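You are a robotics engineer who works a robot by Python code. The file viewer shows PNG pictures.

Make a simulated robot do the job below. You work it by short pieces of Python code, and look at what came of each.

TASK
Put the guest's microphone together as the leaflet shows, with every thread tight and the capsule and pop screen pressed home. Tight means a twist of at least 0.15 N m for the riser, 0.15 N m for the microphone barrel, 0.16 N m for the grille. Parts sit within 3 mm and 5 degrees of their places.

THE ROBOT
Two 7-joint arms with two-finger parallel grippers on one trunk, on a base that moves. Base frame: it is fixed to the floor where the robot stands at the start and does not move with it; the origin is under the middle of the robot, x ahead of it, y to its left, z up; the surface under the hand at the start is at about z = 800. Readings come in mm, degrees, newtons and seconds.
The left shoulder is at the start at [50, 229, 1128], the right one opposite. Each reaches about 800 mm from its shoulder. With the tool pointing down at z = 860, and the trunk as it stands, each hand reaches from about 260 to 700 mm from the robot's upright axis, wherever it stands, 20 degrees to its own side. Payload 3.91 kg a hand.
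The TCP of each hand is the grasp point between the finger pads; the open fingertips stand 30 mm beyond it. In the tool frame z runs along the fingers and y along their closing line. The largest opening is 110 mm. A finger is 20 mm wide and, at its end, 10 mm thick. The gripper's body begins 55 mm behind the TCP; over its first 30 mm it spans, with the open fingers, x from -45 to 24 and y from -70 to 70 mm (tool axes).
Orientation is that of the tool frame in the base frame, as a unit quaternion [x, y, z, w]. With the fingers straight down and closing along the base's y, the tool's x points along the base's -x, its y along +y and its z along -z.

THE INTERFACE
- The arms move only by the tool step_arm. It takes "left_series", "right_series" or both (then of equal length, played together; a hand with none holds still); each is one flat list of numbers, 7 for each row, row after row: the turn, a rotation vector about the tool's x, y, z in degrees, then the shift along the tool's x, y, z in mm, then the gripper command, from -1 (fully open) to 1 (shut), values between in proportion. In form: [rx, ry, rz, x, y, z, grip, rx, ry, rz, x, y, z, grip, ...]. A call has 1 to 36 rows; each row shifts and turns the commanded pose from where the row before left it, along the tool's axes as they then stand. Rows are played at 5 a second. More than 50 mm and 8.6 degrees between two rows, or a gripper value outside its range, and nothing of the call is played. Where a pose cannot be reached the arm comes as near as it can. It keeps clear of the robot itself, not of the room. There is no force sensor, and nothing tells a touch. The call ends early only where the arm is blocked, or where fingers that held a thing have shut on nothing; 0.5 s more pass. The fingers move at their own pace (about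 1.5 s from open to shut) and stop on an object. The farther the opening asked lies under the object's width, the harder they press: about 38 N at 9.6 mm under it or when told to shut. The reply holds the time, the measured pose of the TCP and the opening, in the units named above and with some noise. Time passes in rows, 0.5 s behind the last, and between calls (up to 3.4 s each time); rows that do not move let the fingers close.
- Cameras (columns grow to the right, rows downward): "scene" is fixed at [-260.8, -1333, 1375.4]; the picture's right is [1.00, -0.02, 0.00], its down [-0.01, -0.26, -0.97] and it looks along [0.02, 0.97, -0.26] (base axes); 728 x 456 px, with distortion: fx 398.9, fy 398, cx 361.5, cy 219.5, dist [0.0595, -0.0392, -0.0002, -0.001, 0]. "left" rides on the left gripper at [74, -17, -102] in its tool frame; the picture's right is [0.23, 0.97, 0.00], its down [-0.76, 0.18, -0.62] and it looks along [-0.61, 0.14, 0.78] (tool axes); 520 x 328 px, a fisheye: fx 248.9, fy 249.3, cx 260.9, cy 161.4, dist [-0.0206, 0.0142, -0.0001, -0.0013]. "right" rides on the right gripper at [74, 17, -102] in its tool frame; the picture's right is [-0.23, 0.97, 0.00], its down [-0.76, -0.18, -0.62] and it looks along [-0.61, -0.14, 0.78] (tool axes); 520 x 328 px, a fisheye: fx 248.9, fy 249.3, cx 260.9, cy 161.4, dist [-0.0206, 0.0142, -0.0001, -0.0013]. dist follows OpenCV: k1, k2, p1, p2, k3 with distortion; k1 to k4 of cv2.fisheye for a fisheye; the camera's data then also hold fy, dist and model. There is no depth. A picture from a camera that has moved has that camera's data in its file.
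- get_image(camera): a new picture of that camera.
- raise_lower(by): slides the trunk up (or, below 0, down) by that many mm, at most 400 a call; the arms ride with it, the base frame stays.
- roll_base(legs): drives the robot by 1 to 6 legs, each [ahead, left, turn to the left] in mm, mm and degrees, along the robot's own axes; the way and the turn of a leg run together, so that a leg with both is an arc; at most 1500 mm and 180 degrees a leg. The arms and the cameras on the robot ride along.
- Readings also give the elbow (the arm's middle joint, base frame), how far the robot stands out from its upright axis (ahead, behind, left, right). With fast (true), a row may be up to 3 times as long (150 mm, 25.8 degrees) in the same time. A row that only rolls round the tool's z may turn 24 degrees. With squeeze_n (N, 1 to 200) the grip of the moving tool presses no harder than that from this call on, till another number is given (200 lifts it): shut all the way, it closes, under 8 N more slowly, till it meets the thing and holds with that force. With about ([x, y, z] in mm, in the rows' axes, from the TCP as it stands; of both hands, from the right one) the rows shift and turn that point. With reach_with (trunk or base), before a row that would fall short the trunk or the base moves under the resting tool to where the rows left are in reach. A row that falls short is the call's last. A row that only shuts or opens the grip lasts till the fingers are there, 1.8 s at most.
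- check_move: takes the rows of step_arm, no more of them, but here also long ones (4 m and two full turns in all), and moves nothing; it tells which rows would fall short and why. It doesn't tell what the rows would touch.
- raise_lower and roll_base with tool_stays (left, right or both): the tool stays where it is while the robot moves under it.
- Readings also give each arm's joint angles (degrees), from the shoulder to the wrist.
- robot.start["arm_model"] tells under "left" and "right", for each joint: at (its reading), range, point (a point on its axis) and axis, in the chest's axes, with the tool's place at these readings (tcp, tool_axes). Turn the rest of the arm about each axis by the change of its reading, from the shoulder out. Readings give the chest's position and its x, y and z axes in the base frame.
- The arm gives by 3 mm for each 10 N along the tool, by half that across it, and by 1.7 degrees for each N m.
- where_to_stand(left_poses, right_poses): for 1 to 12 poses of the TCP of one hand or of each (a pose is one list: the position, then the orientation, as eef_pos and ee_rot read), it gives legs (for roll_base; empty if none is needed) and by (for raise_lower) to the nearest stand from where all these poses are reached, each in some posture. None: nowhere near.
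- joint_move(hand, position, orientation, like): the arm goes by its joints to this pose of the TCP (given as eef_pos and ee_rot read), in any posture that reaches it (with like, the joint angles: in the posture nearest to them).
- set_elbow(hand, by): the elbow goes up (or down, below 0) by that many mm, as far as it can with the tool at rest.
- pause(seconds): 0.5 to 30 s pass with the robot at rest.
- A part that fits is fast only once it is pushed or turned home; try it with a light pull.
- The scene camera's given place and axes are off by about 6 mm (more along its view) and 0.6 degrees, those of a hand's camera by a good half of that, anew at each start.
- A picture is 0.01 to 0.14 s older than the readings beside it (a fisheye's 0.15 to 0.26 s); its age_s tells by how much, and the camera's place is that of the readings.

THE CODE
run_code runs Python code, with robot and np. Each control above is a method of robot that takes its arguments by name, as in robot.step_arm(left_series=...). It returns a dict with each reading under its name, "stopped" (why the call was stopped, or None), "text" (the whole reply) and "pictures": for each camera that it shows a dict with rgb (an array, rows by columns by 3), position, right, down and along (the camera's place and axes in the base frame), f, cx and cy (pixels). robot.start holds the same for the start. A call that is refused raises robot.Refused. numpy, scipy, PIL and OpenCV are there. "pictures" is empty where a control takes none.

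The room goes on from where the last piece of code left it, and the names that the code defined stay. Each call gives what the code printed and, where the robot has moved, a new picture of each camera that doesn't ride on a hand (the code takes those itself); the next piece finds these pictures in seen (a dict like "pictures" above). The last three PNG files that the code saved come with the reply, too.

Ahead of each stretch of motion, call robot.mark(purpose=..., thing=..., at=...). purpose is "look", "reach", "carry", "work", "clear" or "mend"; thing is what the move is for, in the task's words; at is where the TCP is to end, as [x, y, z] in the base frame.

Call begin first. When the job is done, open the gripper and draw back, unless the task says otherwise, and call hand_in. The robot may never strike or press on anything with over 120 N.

Request:
begin()

```text
The code runs in /workdir/runs/start0.
t: 0.0
left_eef_pos: [341.3, 238.5, 1193.2]
left_ee_rot: [-0.001, 1.0, -0.001, 0.0]
left_opening: 109.9
left_joint angles: [-13.1, 135.8, 43.4, 108.6, 139.4, -93.6, 43.7]
left_elbow: [115.7, 437.7, 1352.5]
right_eef_pos: [411.9, -61.7, 1221.1]
right_ee_rot: [0.001, 1.0, 0.0, 0.0]
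right_opening: 109.8
right_joint angles: [118.9, 19.0, -76.3, 81.3, -64.0, 115.2, -108.4]
right_elbow: [307.4, -312.6, 1277.9]
trunk travel left (down, up): [-348.0, 155.0]
robot x, y, heading: [-1.7, -3.6, -0.0]
stands out: [457.0, 295.0, 510.0, 379.0]
chest position: [0.1, -0.1, 1126.7]
chest axes: [[1.0, 0.0, 0.0], [0.0, 1.0, 0.0], [0.0, 0.0, 1.0]]
at 0 s; pictures: scene
```

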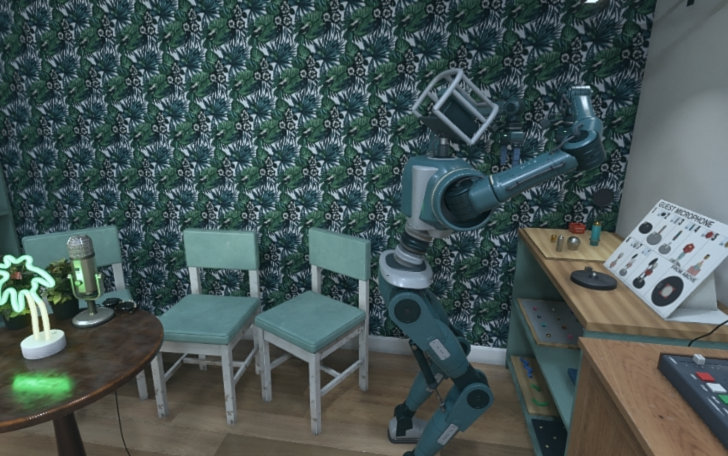

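```python
from PIL import Image
import cv2
print(robot.start.keys())
print(robot.start['text'] if 'text' in robot.start else '')
print(robot.start['arm_model'])
def grab(cam, name=None, scale=2):
    r = robot.get_image(camera=cam)
    p = r['pictures'][cam]
    im = Image.fromarray(p['rgb'])
    if name:
        im.resize((im.width*scale, im.height*scale), Image.LANCZOS).save(name)
    return p
pl = grab('left','l0.png',3); pr = grab('right','r0.png',3); ps=grab('scene')
print({k:v for k,v in pl.items() if k!='rgb'})
print({k:v for k,v in ps.items() if k!='rgb'})
Image.fromarray(ps['rgb']).crop((500,170,728,340)).resize((228*6,170*6),Image.LANCZOS).save('s0.png')
```

```text
dict_keys(['stopped', 'text', 't', 'left_eef_pos', 'left_ee_rot', 'left_opening', 'left_joint angles', 'left_elbow', 'right_eef_pos', 'right_ee_rot', 'right_opening', 'right_joint angles', 'right_elbow', 'trunk travel left (down, up)', 'robot x, y, heading', 'stands out', 'chest position', 'chest axes', 'pictures', 'arm_model'])
t: 0.0
left_eef_pos: [341.3, 238.5, 1193.2]
left_ee_rot: [-0.001, 1.0, -0.001, 0.0]
left_opening: 109.9
left_joint angles: [-13.1, 135.8, 43.4, 108.6, 139.4, -93.6, 43.7]
left_elbow: [115.7, 437.7, 1352.5]
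right_eef_pos: [411.9, -61.7, 1221.1]
right_ee_rot: [0.001, 1.0, 0.0, 0.0]
right_opening: 109.8
right_joint angles: [118.9, 19.0, -76.3, 81.3, -64.0, 115.2, -108.4]
right_elbow: [307.4, -312.6, 1277.9]
trunk travel left (down, up): [-348.0, 155.0]
robot x, y, heading: [-1.7, -3.6, -0.0]
stands out: [457.0, 295.0, 510.0, 379.0]
chest position: [0.1, -0.1, 1126.7]
chest axes: [[1.0, 0.0, 0.0], [0.0, 1.0, 0.0], [0.0, 0.0, 1.0]]
{'left': {'at': [-13.08, 135.79, 43.38, 108.59, 139.4, -93.64, 43.72], 'range': [[-66.0, 170.0], [-23.0, 147.0], [-147.0, 147.0], [2.0, 144.0], [-164.0, 164.0], [-115.0, 115.0], [-172.0, 172.0]], 'point': [[50.0, 164.6, 0.0], [50.0, 229.0, 0.0], [65.1, 293.8, 64.9], [116.6, 435.3, 222.5], [194.2, 379.3, 243.8], [341.5, 238.7, 256.7], [341.5, 238.7, 201.7]], 'axis': [[0.0, -1.0, 0.0], [0.9741, 0.0, -0.2263], [-0.1622, -0.6973, -0.6982], [0.5543, 0.521, -0.6491], [-0.722, 0.6889, -0.0637], [-0.6903, -0.7235, -0.0005], [-0.0005, -0.0001, 1.0]], 'slides': [False, False, False, False, False, False, False], 'tcp': [341.6, 238.7, 66.7], 'tool_axes': [[-1.0, -0.0012, -0.0005], [-0.0012, 1.0, 0.0001], [0.0005, 0.0001, -1.0]]}, 'right': {'at': [118.86, 19.0, -76.29, 81.29, -64.01, 115.16, -108.43], 'range': [[-66.0, 170.0], [-23.0, 147.0], [-147.0, 147.0], [2.0, 144.0], [-164.0, 164.0], [-115.0, 115.0], [-172.0, 172.0]], 'point': [[50.0, -164.6, 0.0], [50.0, -229.0, 0.0], [127.0, -259.3, 42.4], [310.0, -311.5, 148.7], [353.3, -238.3, 197.4], [411.7, -63.2, 284.2], [411.7, -63.2, 229.2]], 'axis': [[0.0, -1.0, 0.0], [0.4827, 0.0, -0.8758], [0.8281, -0.3255, 0.4564], [-0.5365, -0.2242, 0.8136], [0.2861, 0.8586, 0.4253], [-0.9487, 0.3161, 0.0], [0.0, 0.0001, -1.0]], 'slides': [False, False, False, False, False, False, False], 'tcp': [411.7, -63.2, 94.2], 'tool_axes':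 [[-1.0, -0.0001, 0.0], [-0.0001, 1.0, 0.0001], [0.0, 0.0001, -1.0]]}}
{'position': array([ 267.7,  221.1, 1296.5]), 'right': array([-2.286e-01,  9.736e-01,  1.000e-04]), 'down': array([0.761 , 0.1786, 0.6236]), 'along': array([ 0.6071,  0.1426, -0.7817]), 'f': 248.9, 'cx': 260.9, 'cy': 161.4, 'fy': 249.3, 'dist': array([-0.0206,  0.0142, -0.0001, -0.0013]), 'model': 'fisheye', 'age_s': 0.213}
{'position': array([ -260.8, -1333. ,  1375.4]), 'right': array([ 0.9997, -0.0224,  0.    ]), 'down': array([-0.0058, -0.2598, -0.9656]), 'along': array([ 0.0216,  0.9654, -0.2599]), 'f': 398.9, 'cx': 361.5, 'cy': 219.5, 'fy': 398.0, 'dist': array([ 0.0595, -0.0392, -0.0002, -0.001 ,  0.    ]), 'model': 'radial', 'age_s': 0.031}
at 0 s; pictures: l0.png, r0.png, s0.png
```

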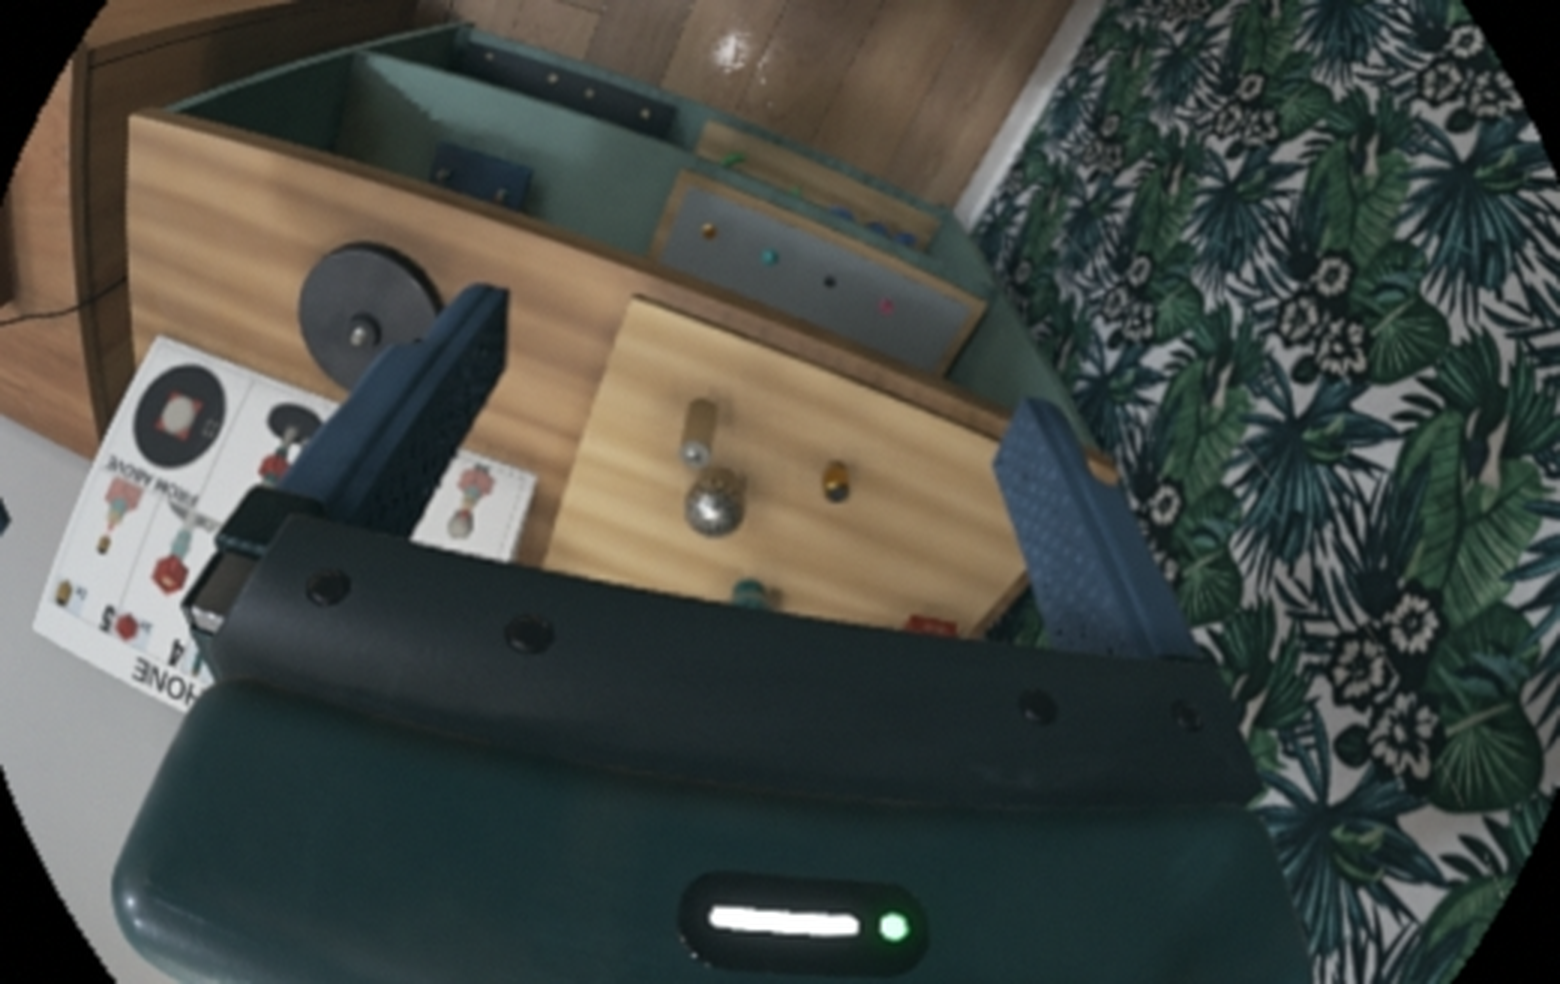

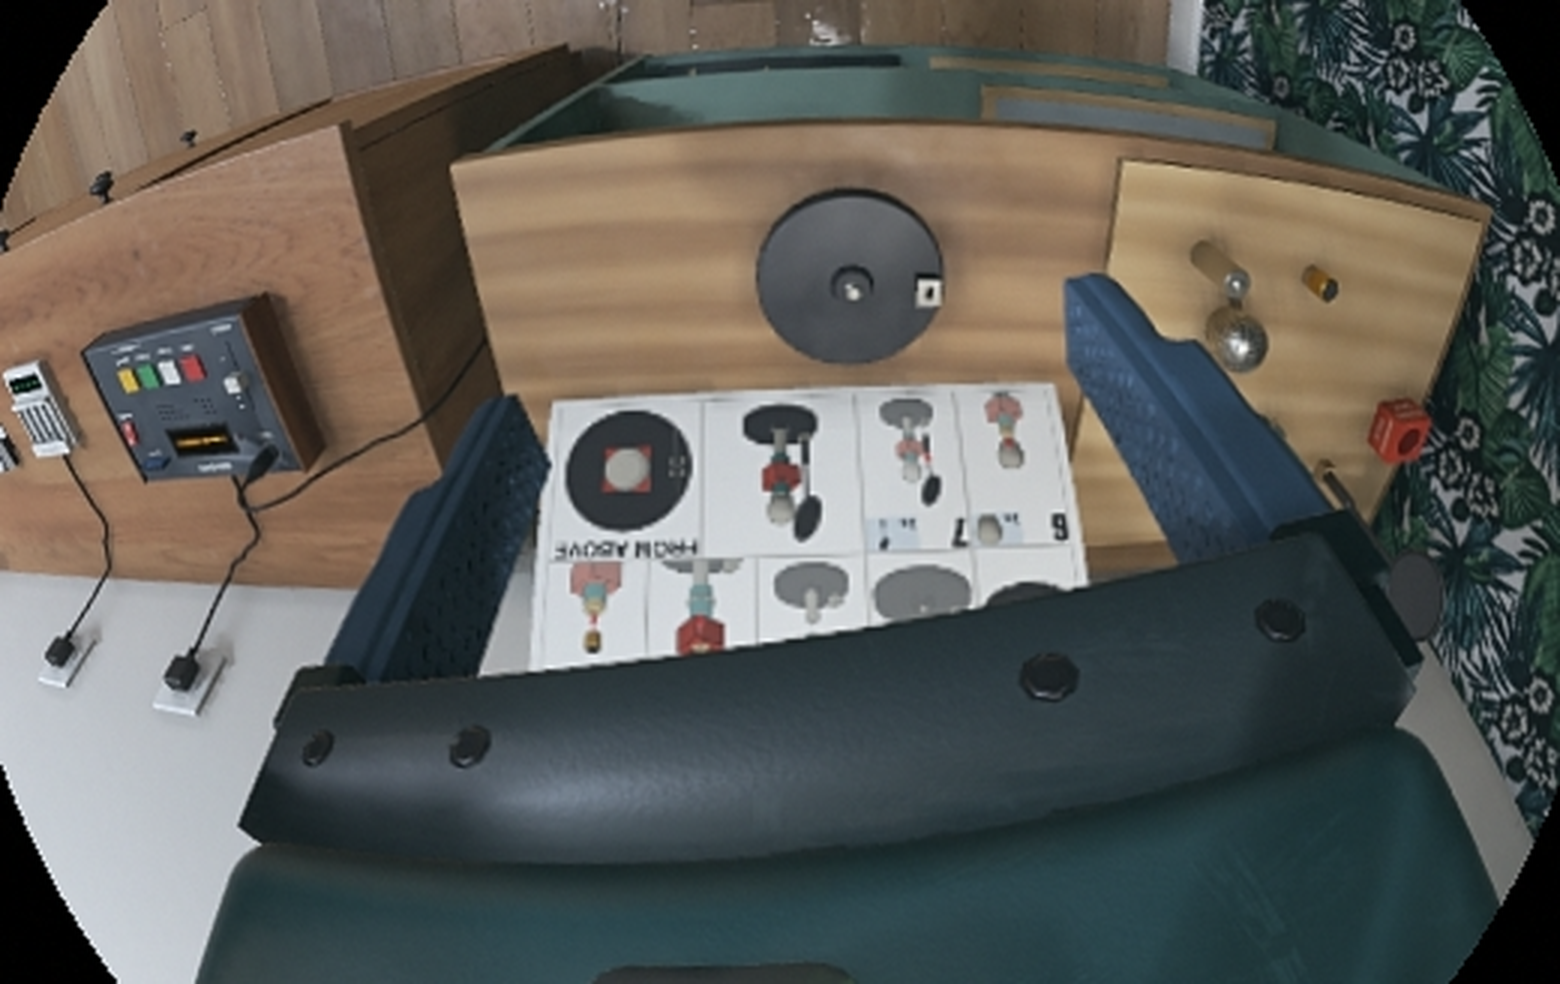

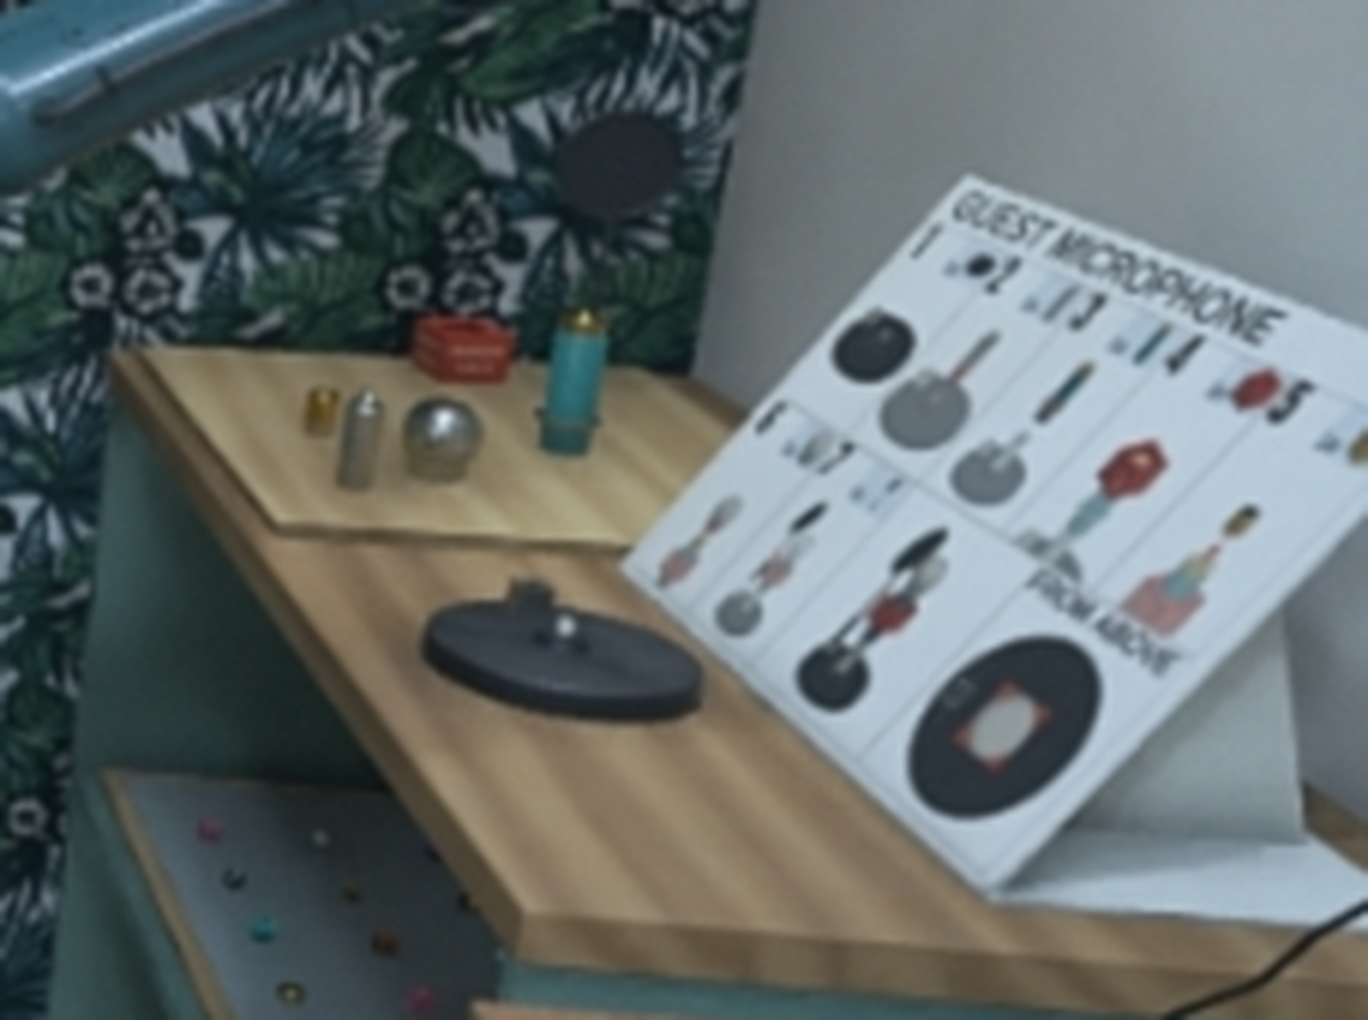

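```python
from scipy.spatial.transform import Rotation as Rot
from scipy.optimize import least_squares
def avg(cam, n=8):
    acc=None; P=[]
    for i in range(n):
        p=robot.get_image(camera=cam)['pictures'][cam]
        acc = p['rgb'].astype(np.float32) if acc is None else acc+p['rgb']
        P.append(p)
    q=dict(p); q['rgb']=(acc/n)
    for k in ('position','right','down','along'):
        q[k]=np.mean([np.array(x[k],float) for x in P],axis=0)
    return q
def camR(p):
    M=np.array([p['right'],p['down'],p['along']],float)
    u,s,vt=np.linalg.svd(M); return u@vt
def proj(p,X):
    X=np.asarray(X,float); sh=X.shape
    c=(X.reshape(-1,3)-p['position'])@camR(p).T
    d=p['dist']
    if p['model']=='fisheye':
        r=np.hypot(c[:,0],c[:,1]); th=np.arctan2(r,c[:,2])
        thd=th*(1+d[0]*th**2+d[1]*th**4+d[2]*th**6+d[3]*th**8)
        s=thd/np.maximum(r,1e-9)
        x=c[:,0]*s;y=c[:,1]*s
    else:
        a=c[:,0]/c[:,2];b=c[:,1]/c[:,2];r2=a*a+b*b
        k=1+d[0]*r2+d[1]*r2**2+d[4]*r2**3
        x=a*k+2*d[2]*a*b+d[3]*(r2+2*a*a); y=b*k+d[2]*(r2+2*b*b)+2*d[3]*a*b
    return np.stack([p['f']*x+p['cx'],p['fy']*y+p['cy']],-1).reshape(sh[:-1]+(2,))
def ray(p,uv):
    K=np.array([[p['f'],0,p['cx']],[0,p['fy'],p['cy']],[0,0,1.]])
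    d=np.array(p['dist'],float)
    if p['model']=='fisheye':
        x=(uv[0]-p['cx'])/p['f'];y=(uv[1]-p['cy'])/p['fy'];thd=np.hypot(x,y);th=thd
        for i in range(20):
            th=thd/(1+d[0]*th**2+d[1]*th**4+d[2]*th**6+d[3]*th**8)
        c=np.array([x/max(thd,1e-9)*np.sin(th),y/max(thd,1e-9)*np.sin(th),np.cos(th)])
    else:
        q=cv2.undistortPoints(np.array([[uv]],float),K,d)[0,0]; c=np.array([q[0],q[1],1.]);c/=np.linalg.norm(c)
    return camR(p).T@c
def onz(p,uv,z):
    r=ray(p,uv); return p['position']+r*(z-p['position'][2])/r[2]
def tri(obs):
    A=np.zeros((3,3));b=np.zeros(3)
    for p,uv in obs:
        r=ray(p,uv);M=np.eye(3)-np.outer(r,r);A+=M;b+=M@p['position']
    X=np.linalg.solve(A,b)
    return X,[np.round(proj(p,X)-uv,1) for p,uv in obs]
def crop(p,box,s,name,grid=10,gain=1.0,marks=None):
    x0,y0,x1,y1=box
    a=np.clip(p['rgb']*gain,0,255).astype(np.uint8)
    M=np.array([[s,0,-x0*s],[0,s,-y0*s]],float)
    im=cv2.warpAffine(a,M,(int((x1-x0)*s),int((y1-y0)*s)),flags=cv2.INTER_CUBIC)
    if grid:
        for x in range(int(np.ceil(x0/grid))*grid,int(x1),grid):
            X=int((x-x0)*s); cv2.line(im,(X,0),(X,10),(255,255,0),1); cv2.putText(im,str(x),(X+2,22),0,0.4,(255,255,0),1)
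        for y in range(int(np.ceil(y0/grid))*grid,int(y1),grid):
            Y=int((y-y0)*s); cv2.line(im,(0,Y),(10,Y),(255,255,0),1); cv2.putText(im,str(y),(12,Y+4),0,0.4,(255,255,0),1)
    if marks is not None:
        for m in marks:
            m=np.asarray(m).reshape(-1,2)
            for u,v in m:
                cv2.circle(im,(int(round((u-x0)*s)),int(round((v-y0)*s))),1,(0,255,0),-1)
    if name: Image.fromarray(im).save(name)
    return im
S0=avg('scene',16);L0=avg('left',12);R0=avg('right',12)
crop(S0,(595,190,728,330),8,'a.png')
crop(S0,(510,180,630,300),10,'b.png')
crop(R0,(160,110,380,240),6,'c.png')
```

```text
at 0 s; pictures: a.png, b.png, c.png
```

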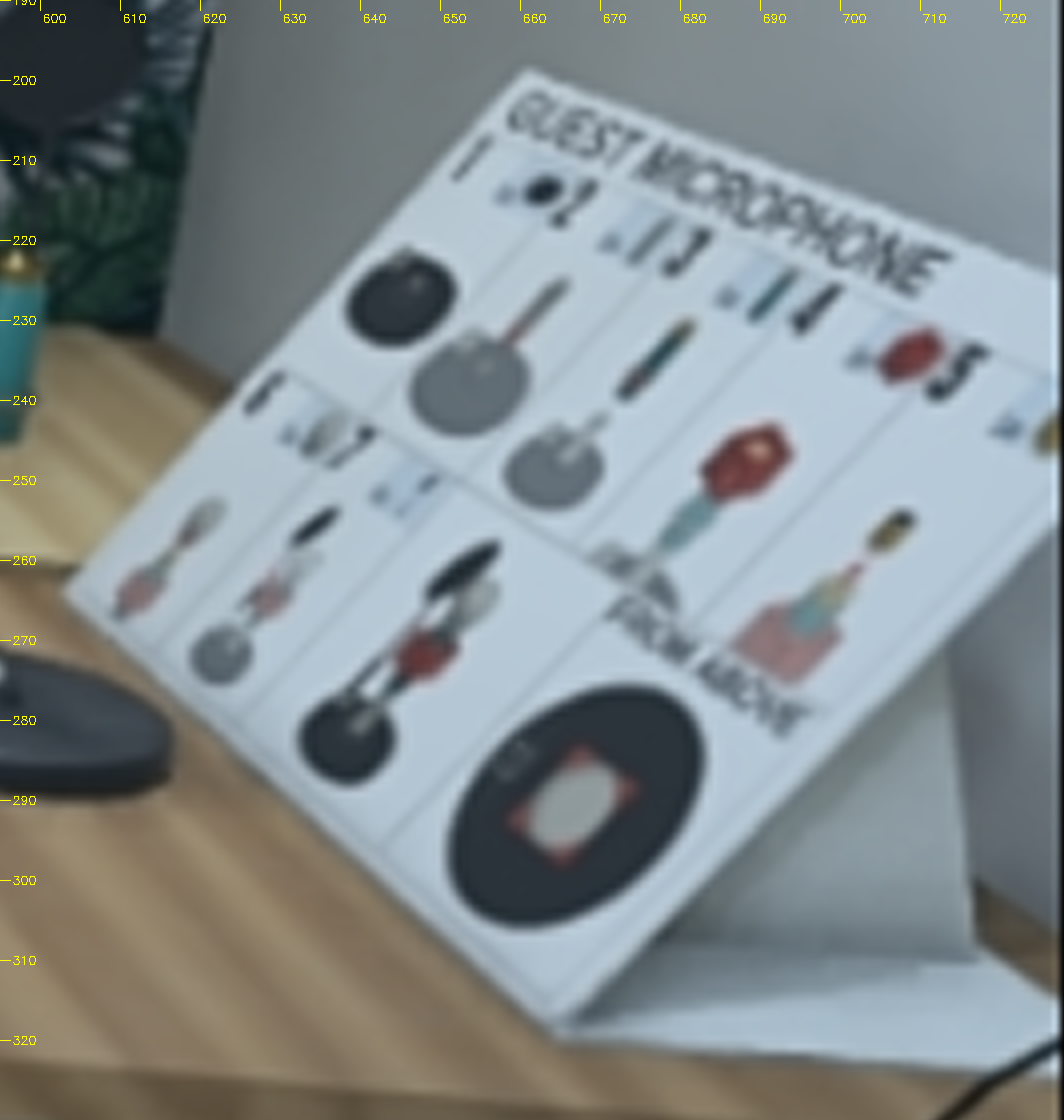

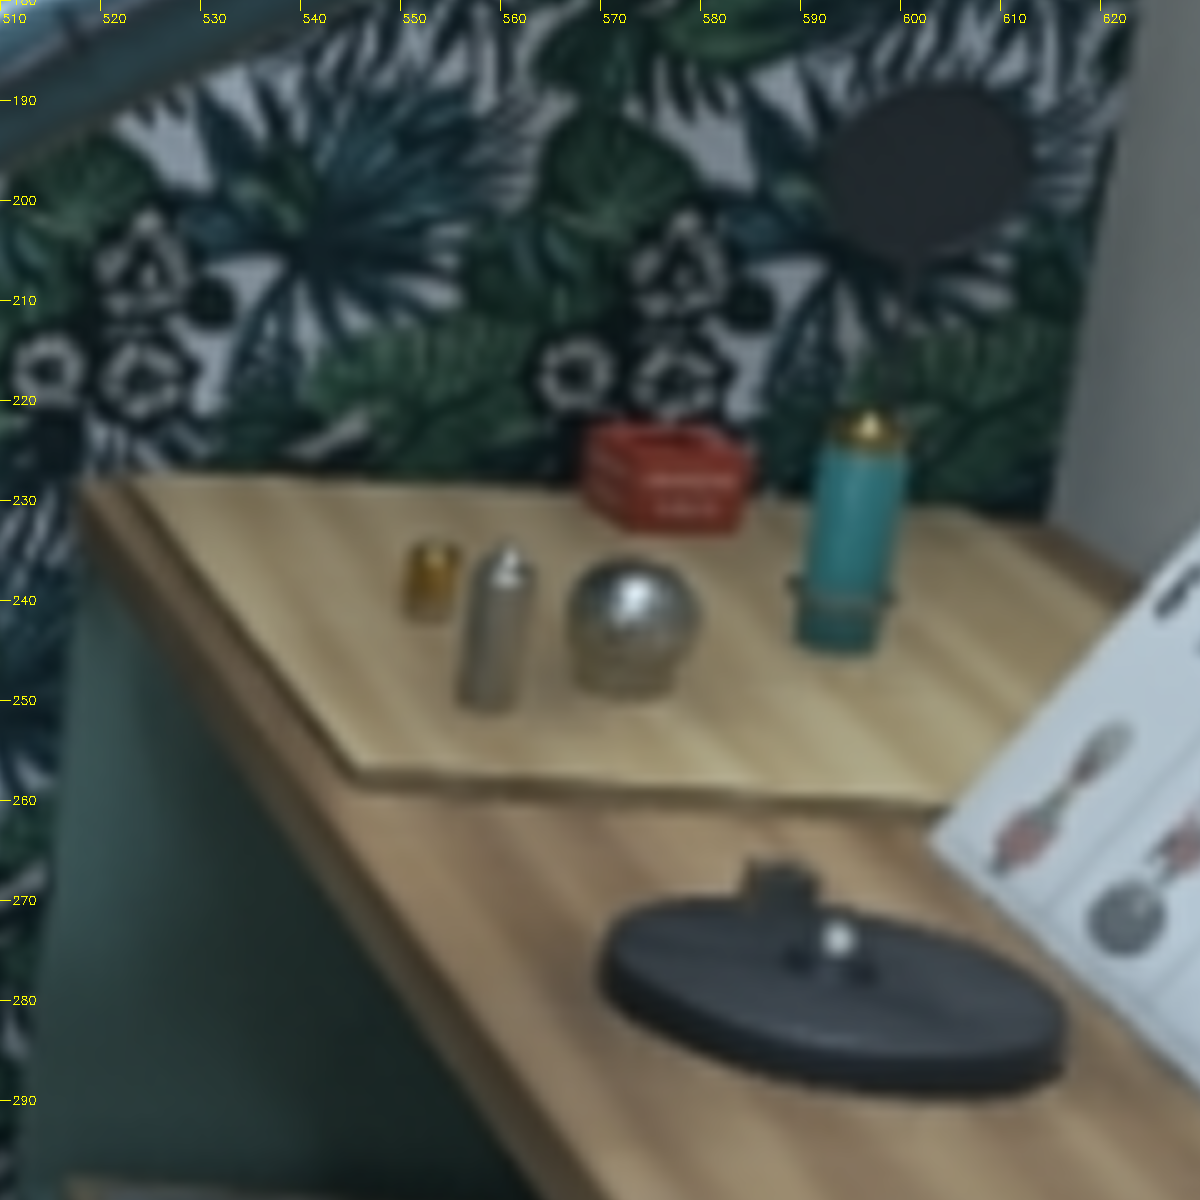

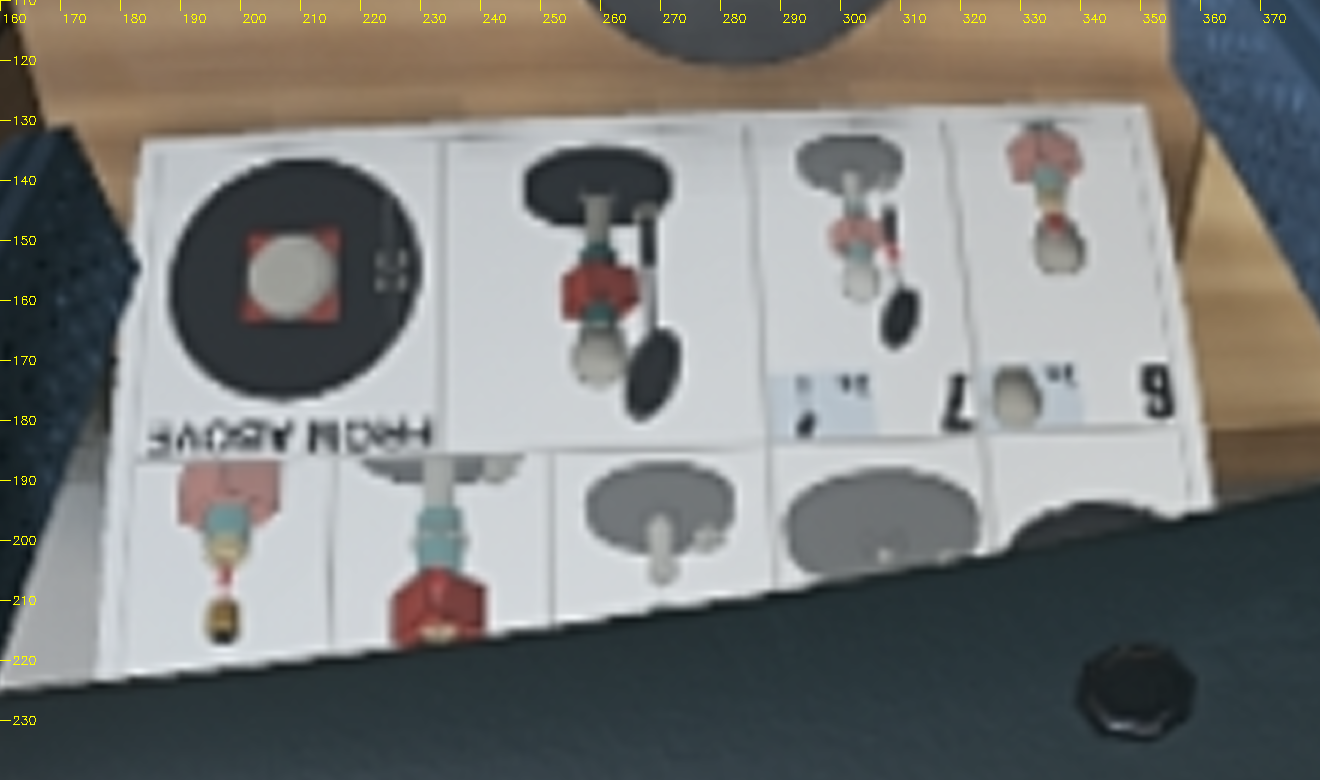

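```python
BL,e=tri([(S0,(602.5,264.5)),(R0,(351,127.5))]);print(BL,e)
BR,e=tri([(S0,(664,319.5)),(R0,(183.5,133.5)),(L0,(52.5,112))]);print(BR,e)
crop(L0,(170,90,370,230),6,'a.png')
crop(R0,(360,40,500,230),6,'b.png')
crop(R0,(240,50,330,130),12,'c.png')
```

```text
[693.92581799 107.91527387 799.83956095] [array([-1.9,  0.5]), array([-0.5,  2.5])]
[ 613.6701917  -314.11945833  799.81231553] [array([-2. ,  0.7]), array([0.1, 2. ]), array([-0.3, -0.1])]
at 0 s; pictures: a.png, b.png, c.png
```

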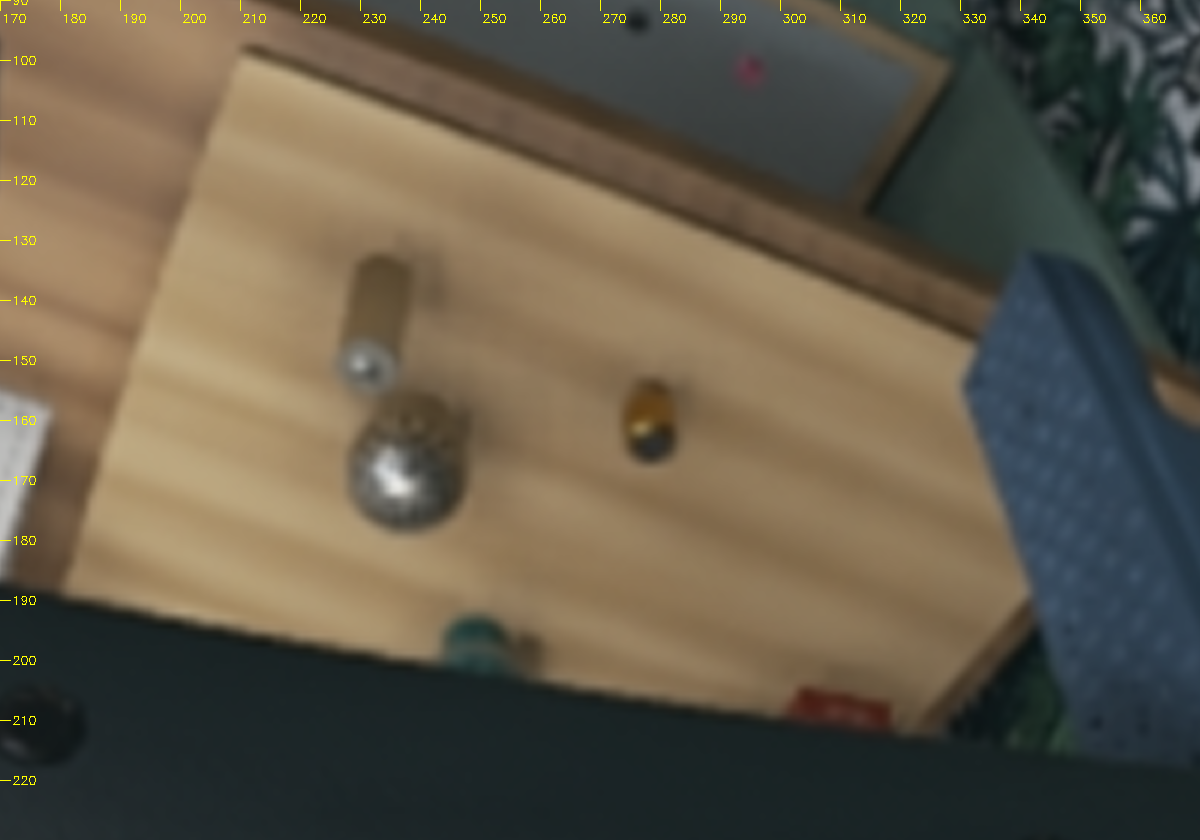

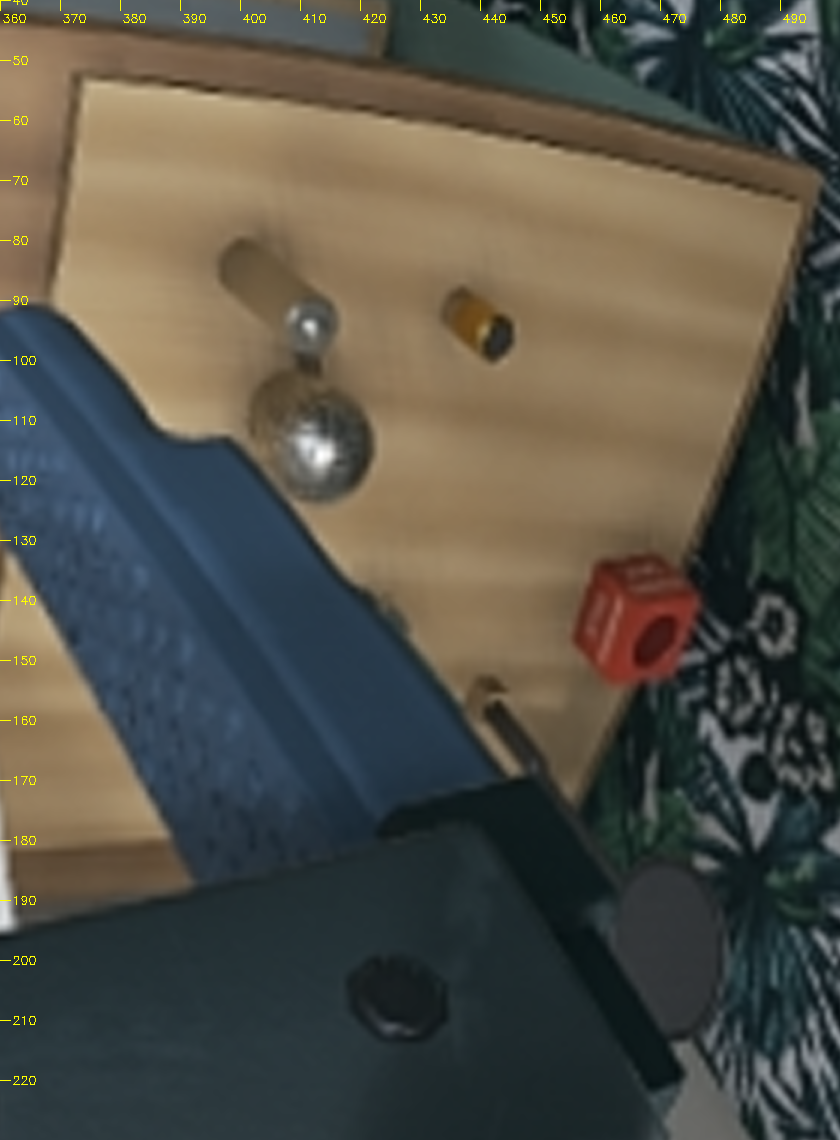

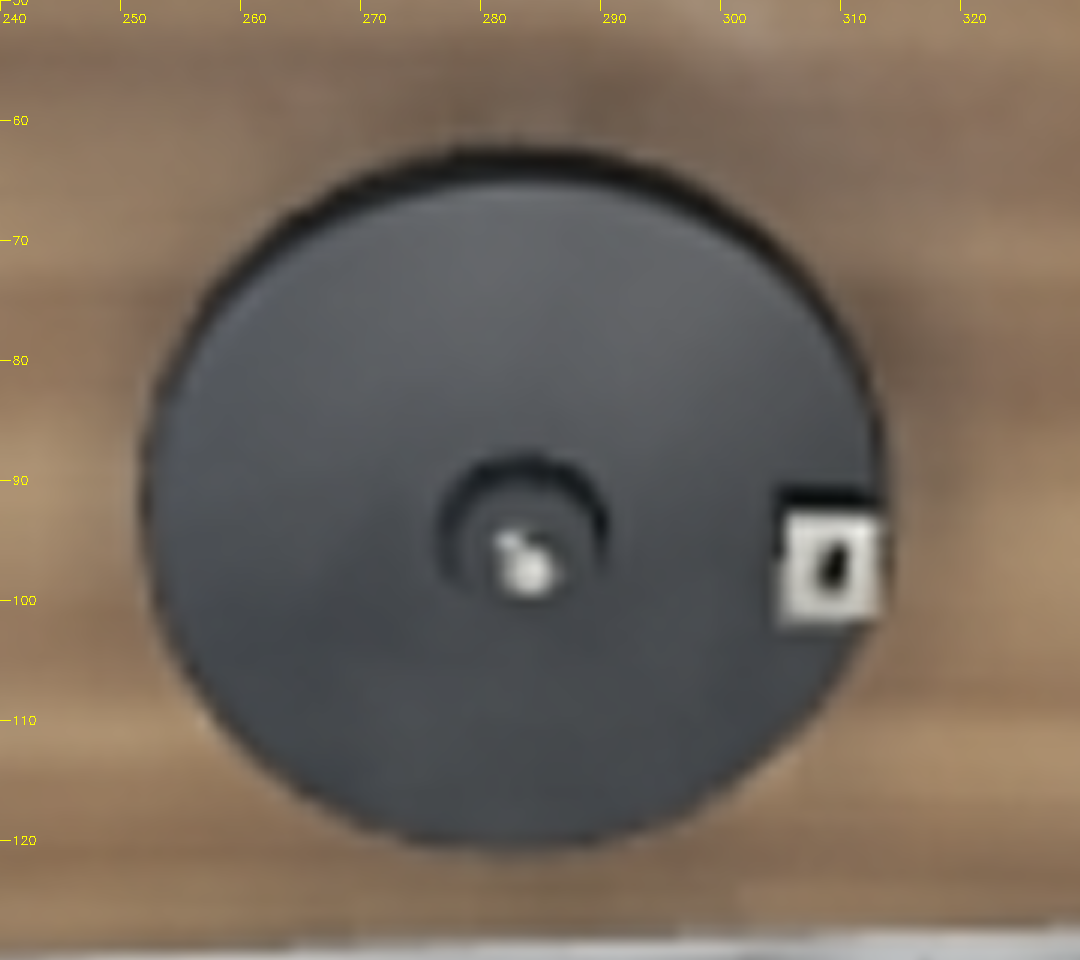

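```python
np.set_printoptions(precision=2,suppress=True)
pts={
'stud':[(S0,(593.8,273.2)),(R0,(284,97.6)),(L0,(119.5,113))],
'riser_top':[(S0,(561,234.8)),(R0,(412.2,94.6)),(L0,(230.7,151.7))],
'grille_c':[(S0,(573.3,242)),(R0,(413,114.3)),(L0,(237.7,169))],
'caps_top':[(S0,(553.5,234.7)),(R0,(442.5,96.7)),(L0,(278.6,163.8))],
'tray_c':[(S0,(546,256.7)),(R0,(373.3,53)),(L0,(210.5,98.7))],
'flag_top':[(S0,(577,224)),(R0,(469,147.5))],
'pop_c':[(S0,(602.8,197.3)),(R0,(471,198))],
'sock':[(S0,(588.2,266.8)),(R0,(309.3,97.2))],
}
for k,v in pts.items():
    print(k,*tri(v))
print('barrel base',onz(S0,(593.5,244),806), onz(L0,(249.3,198.5),806))
print('pop base',onz(R0,(441,156.5),806))
for uv in [(251.5,91),(314,91),(283,65),(283,121)]: print(onz(R0,uv,818))
TL=None
u=(BR-BL)/np.linalg.norm(BR-BL)
r=ray(S0,(661,198.5)); t=np.dot(BL-S0['position'],u)/np.dot(r,u); TL=S0['position']+t*r; print('TL',TL,np.linalg.norm(TL-BL),np.linalg.norm(BR-BL))
def rect(p,O,U,V,w,h):
    gx,gy=np.meshgrid(np.linspace(0,1,w),np.linspace(0,1,h))
    X=O+gx[...,None]*U+gy[...,None]*V
    uv=proj(p,X).astype(np.float32)
    return np.clip(cv2.remap(p['rgb'].astype(np.float32),uv[...,0],uv[...,1],cv2.INTER_CUBIC),0,255).astype(np.uint8)
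Image.fromarray(rect(S0,TL,BR-BL,BL-TL,1300,950)).save('a.png')
Image.fromarray(rect(R0,TL,BR-BL,BL-TL,1300,950)).save('b.png')
Image.fromarray(rect(L0,TL,BR-BL,BL-TL,1300,950)).save('c.png')
```

```text
stud [564.83 -48.27 830.55] [array([-2.1,  0.4]), array([-0.7,  2.7]), array([0. , 0.1])]
riser_top [581.14 229.9  883.16] [array([-3. ,  0.3]), array([-1.7,  3.6]), array([-0.1,  1.2])]
grille_c [654.61 258.14 844.77] [array([-2.2, -0.2]), array([-2.7,  2.7]), array([1.3, 0.5])]
caps_top [613.79 345.9  849.45] [array([-2.2, -0.1]), array([-2. ,  2.7]), array([0.5, 0.6])]
tray_c [501.05 165.86 813.85] [array([-2.3, -0.2]), array([-1.3,  3.4]), array([0.1, 0.1])]
flag_top [806.53 509.48 848.57] [array([-1.9,  0.4]), array([-0.7,  2.5])]
pop_c [864.64 437.74 991.75] [array([-1.7,  1. ]), array([-0.4,  2.8])]
sock [575.4    6.04 832.29] [array([-2.3,  0.4]), array([-0.7,  3.2])]
barrel base [802.48 341.44 806.  ] [789.55 309.25 806.  ]
pop base [848.92 430.92 806.  ]
[ 533.05 -111.67  818.  ]
[561.69  22.67 818.  ]
[489.5  -33.44 818.  ]
[622.61 -58.79 818.  ]
TL [ 851.75   77.89 1067.51] 312.1791486696543 429.5978136245295
at 0 s; pictures: a.png, b.png, c.png
```

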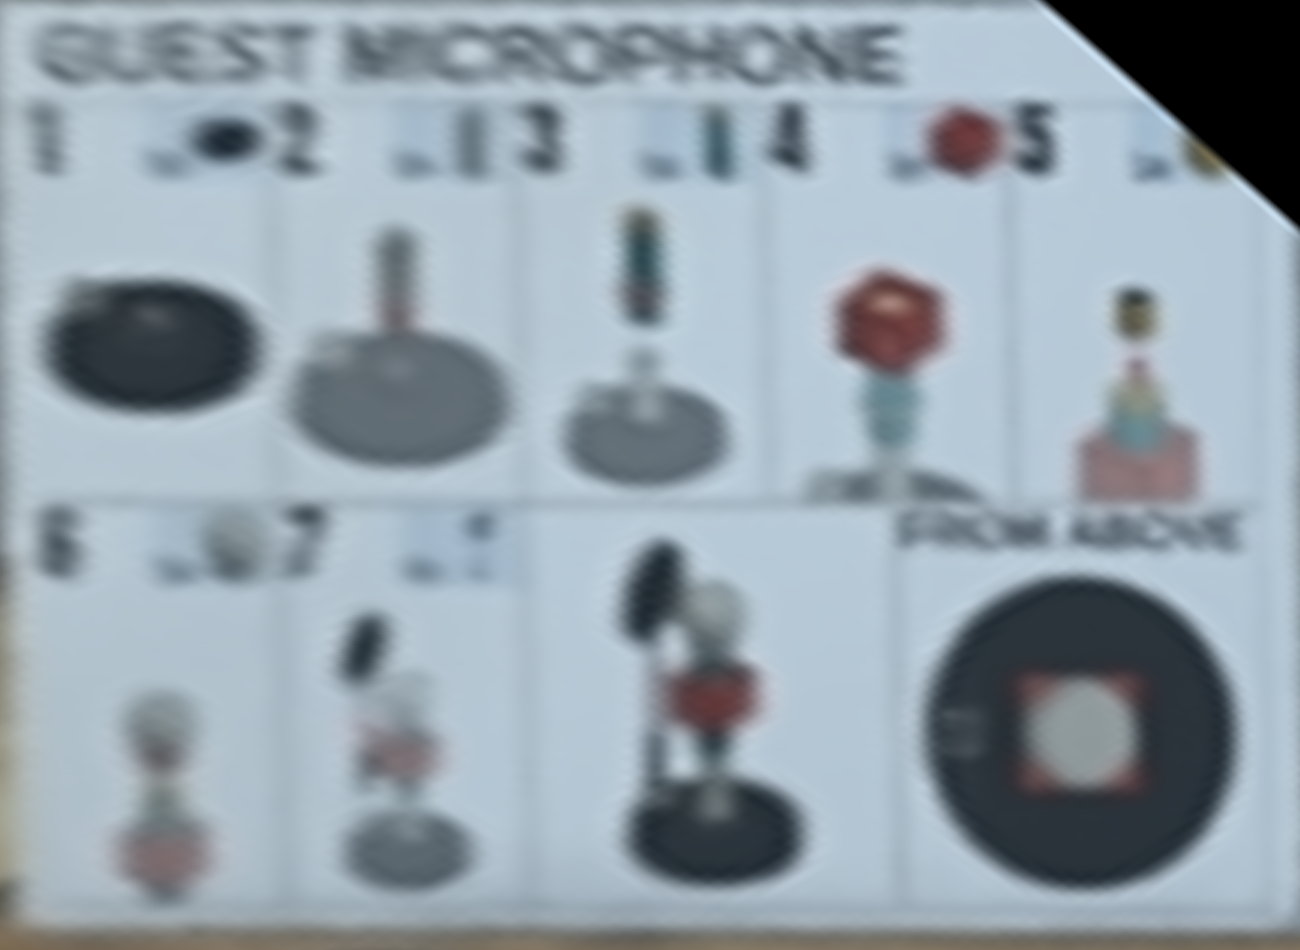

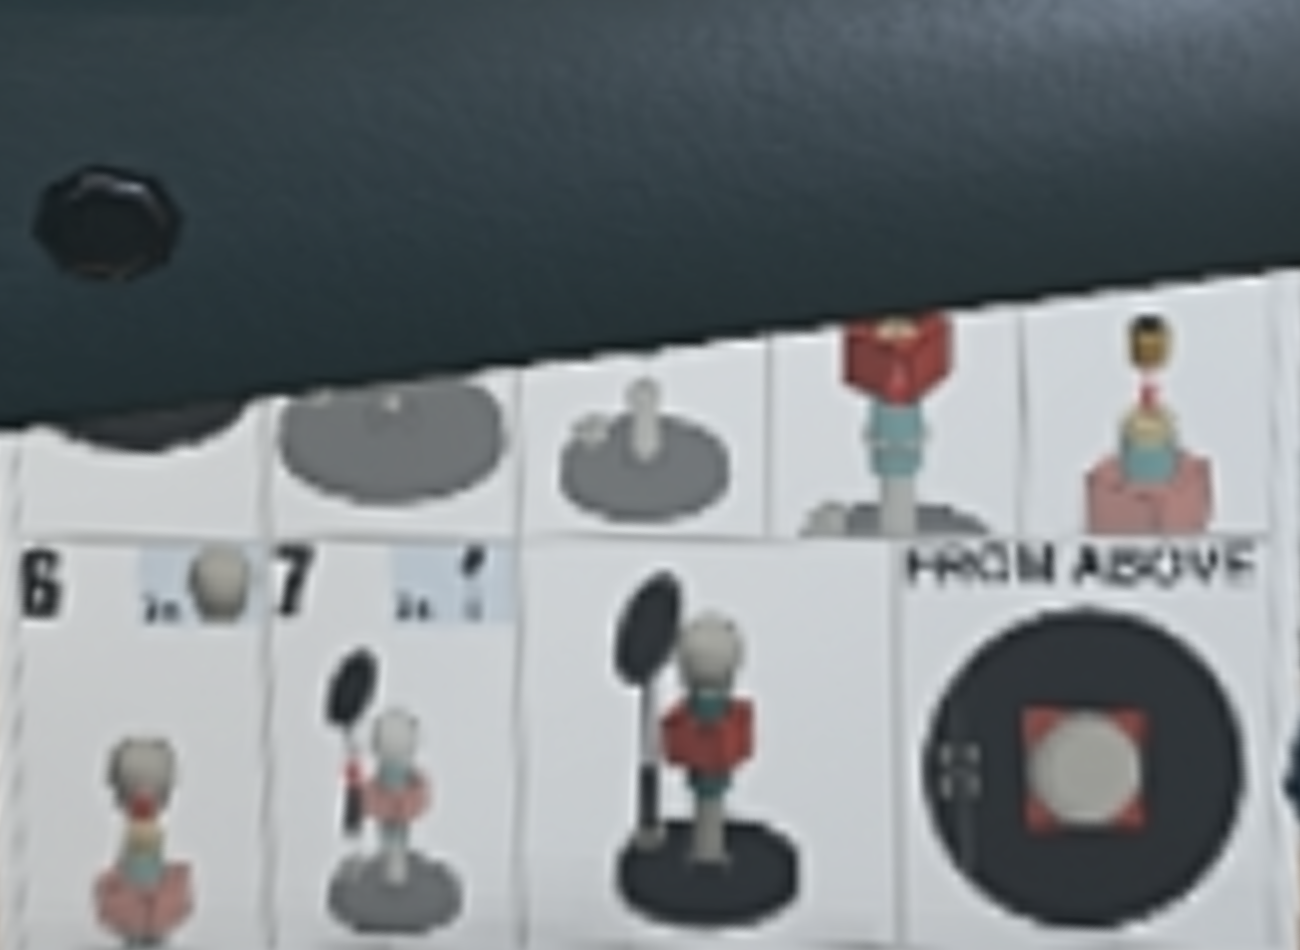

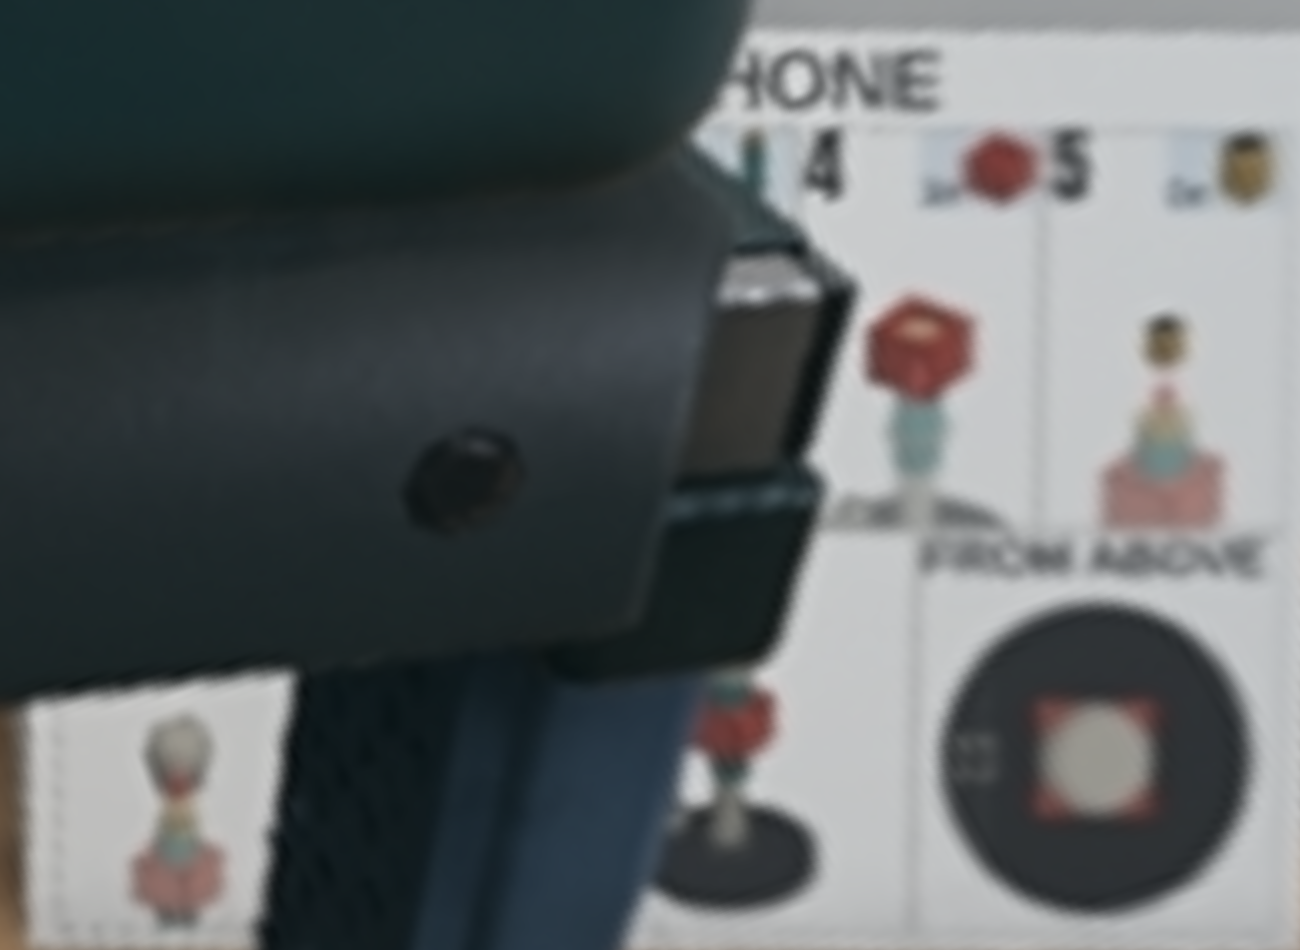

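```python
print('edge',onz(L0,(43.5,38.5),800),onz(L0,(300,123),800),onz(R0,(151.5,54.5),800),onz(R0,(496,69),800),onz(S0,(587,322),800),onz(S0,(518.5,228.5),800))
def ony(p,uv,y):
    r=ray(p,uv); return p['position']+r*(y-p['position'][1])/r[1]
print('knee',ony(S0,(493,392),-110),'foot',ony(S0,(425,437),110),ony(S0,(388,437),110), 'chest',ony(S0,(470,190),0),'head',ony(S0,(498,108),0))
print('other desk',onz(S0,(580,338),800),onz(R0,(114.5,42),800), tri([(S0,(580,338)),(R0,(114.5,42))]))
print('wall', onz(L0,(321,73),0), onz(L0,(355,8),0))
qd=[0,1,0,0]
poses=[[578,230,860]+qd,[790,312,900]+qd,[806,509,845]+qd,[560,-47,870]+qd,[560,-47,1080]+qd,[790,312,1000]+qd]
print(robot.where_to_stand(left_poses=poses))
crop(S0,(350,50,650,456),3,'a.png',grid=20,gain=1.5)
crop(S0,(480,70,630,190),8,'b.png',grid=20,gain=2)
```

```text
edge [ 395.83 -306.23  800.  ] [522.49 373.66 800.  ] [ 389.81 -308.06  800.  ] [560.93 613.04 800.  ] [ 396.87 -321.98  800.  ] [581.55 609.88 800.  ]
knee [ 236.99 -110.    403.5 ] foot [ 47.67 110.     5.58] [-113.17  110.      8.39] chest [ 138.33    0.   1118.46] head [ 208.17    0.   1385.86]
other desk [ 332.   -403.58  800.  ] [ 324.96 -387.23  800.  ] (array([ 330.46, -394.53,  794.43]), [array([-2.8,  0. ]), array([-0.3,  2.7])])
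wall [597.71 636.67   0.  ] [188.6  697.26   0.  ]
{'stopped': None, 'text': 'legs: [[150.0, 150.0, 0.0], [0.0, 0.0, -30.0]]\nby: 0.0', 'legs': [[150.0, 150.0, 0.0], [0.0, 0.0, -30.0]], 'by': 0.0, 'pictures': {}}
at 0 s; pictures: scene, a.png, b.png
```

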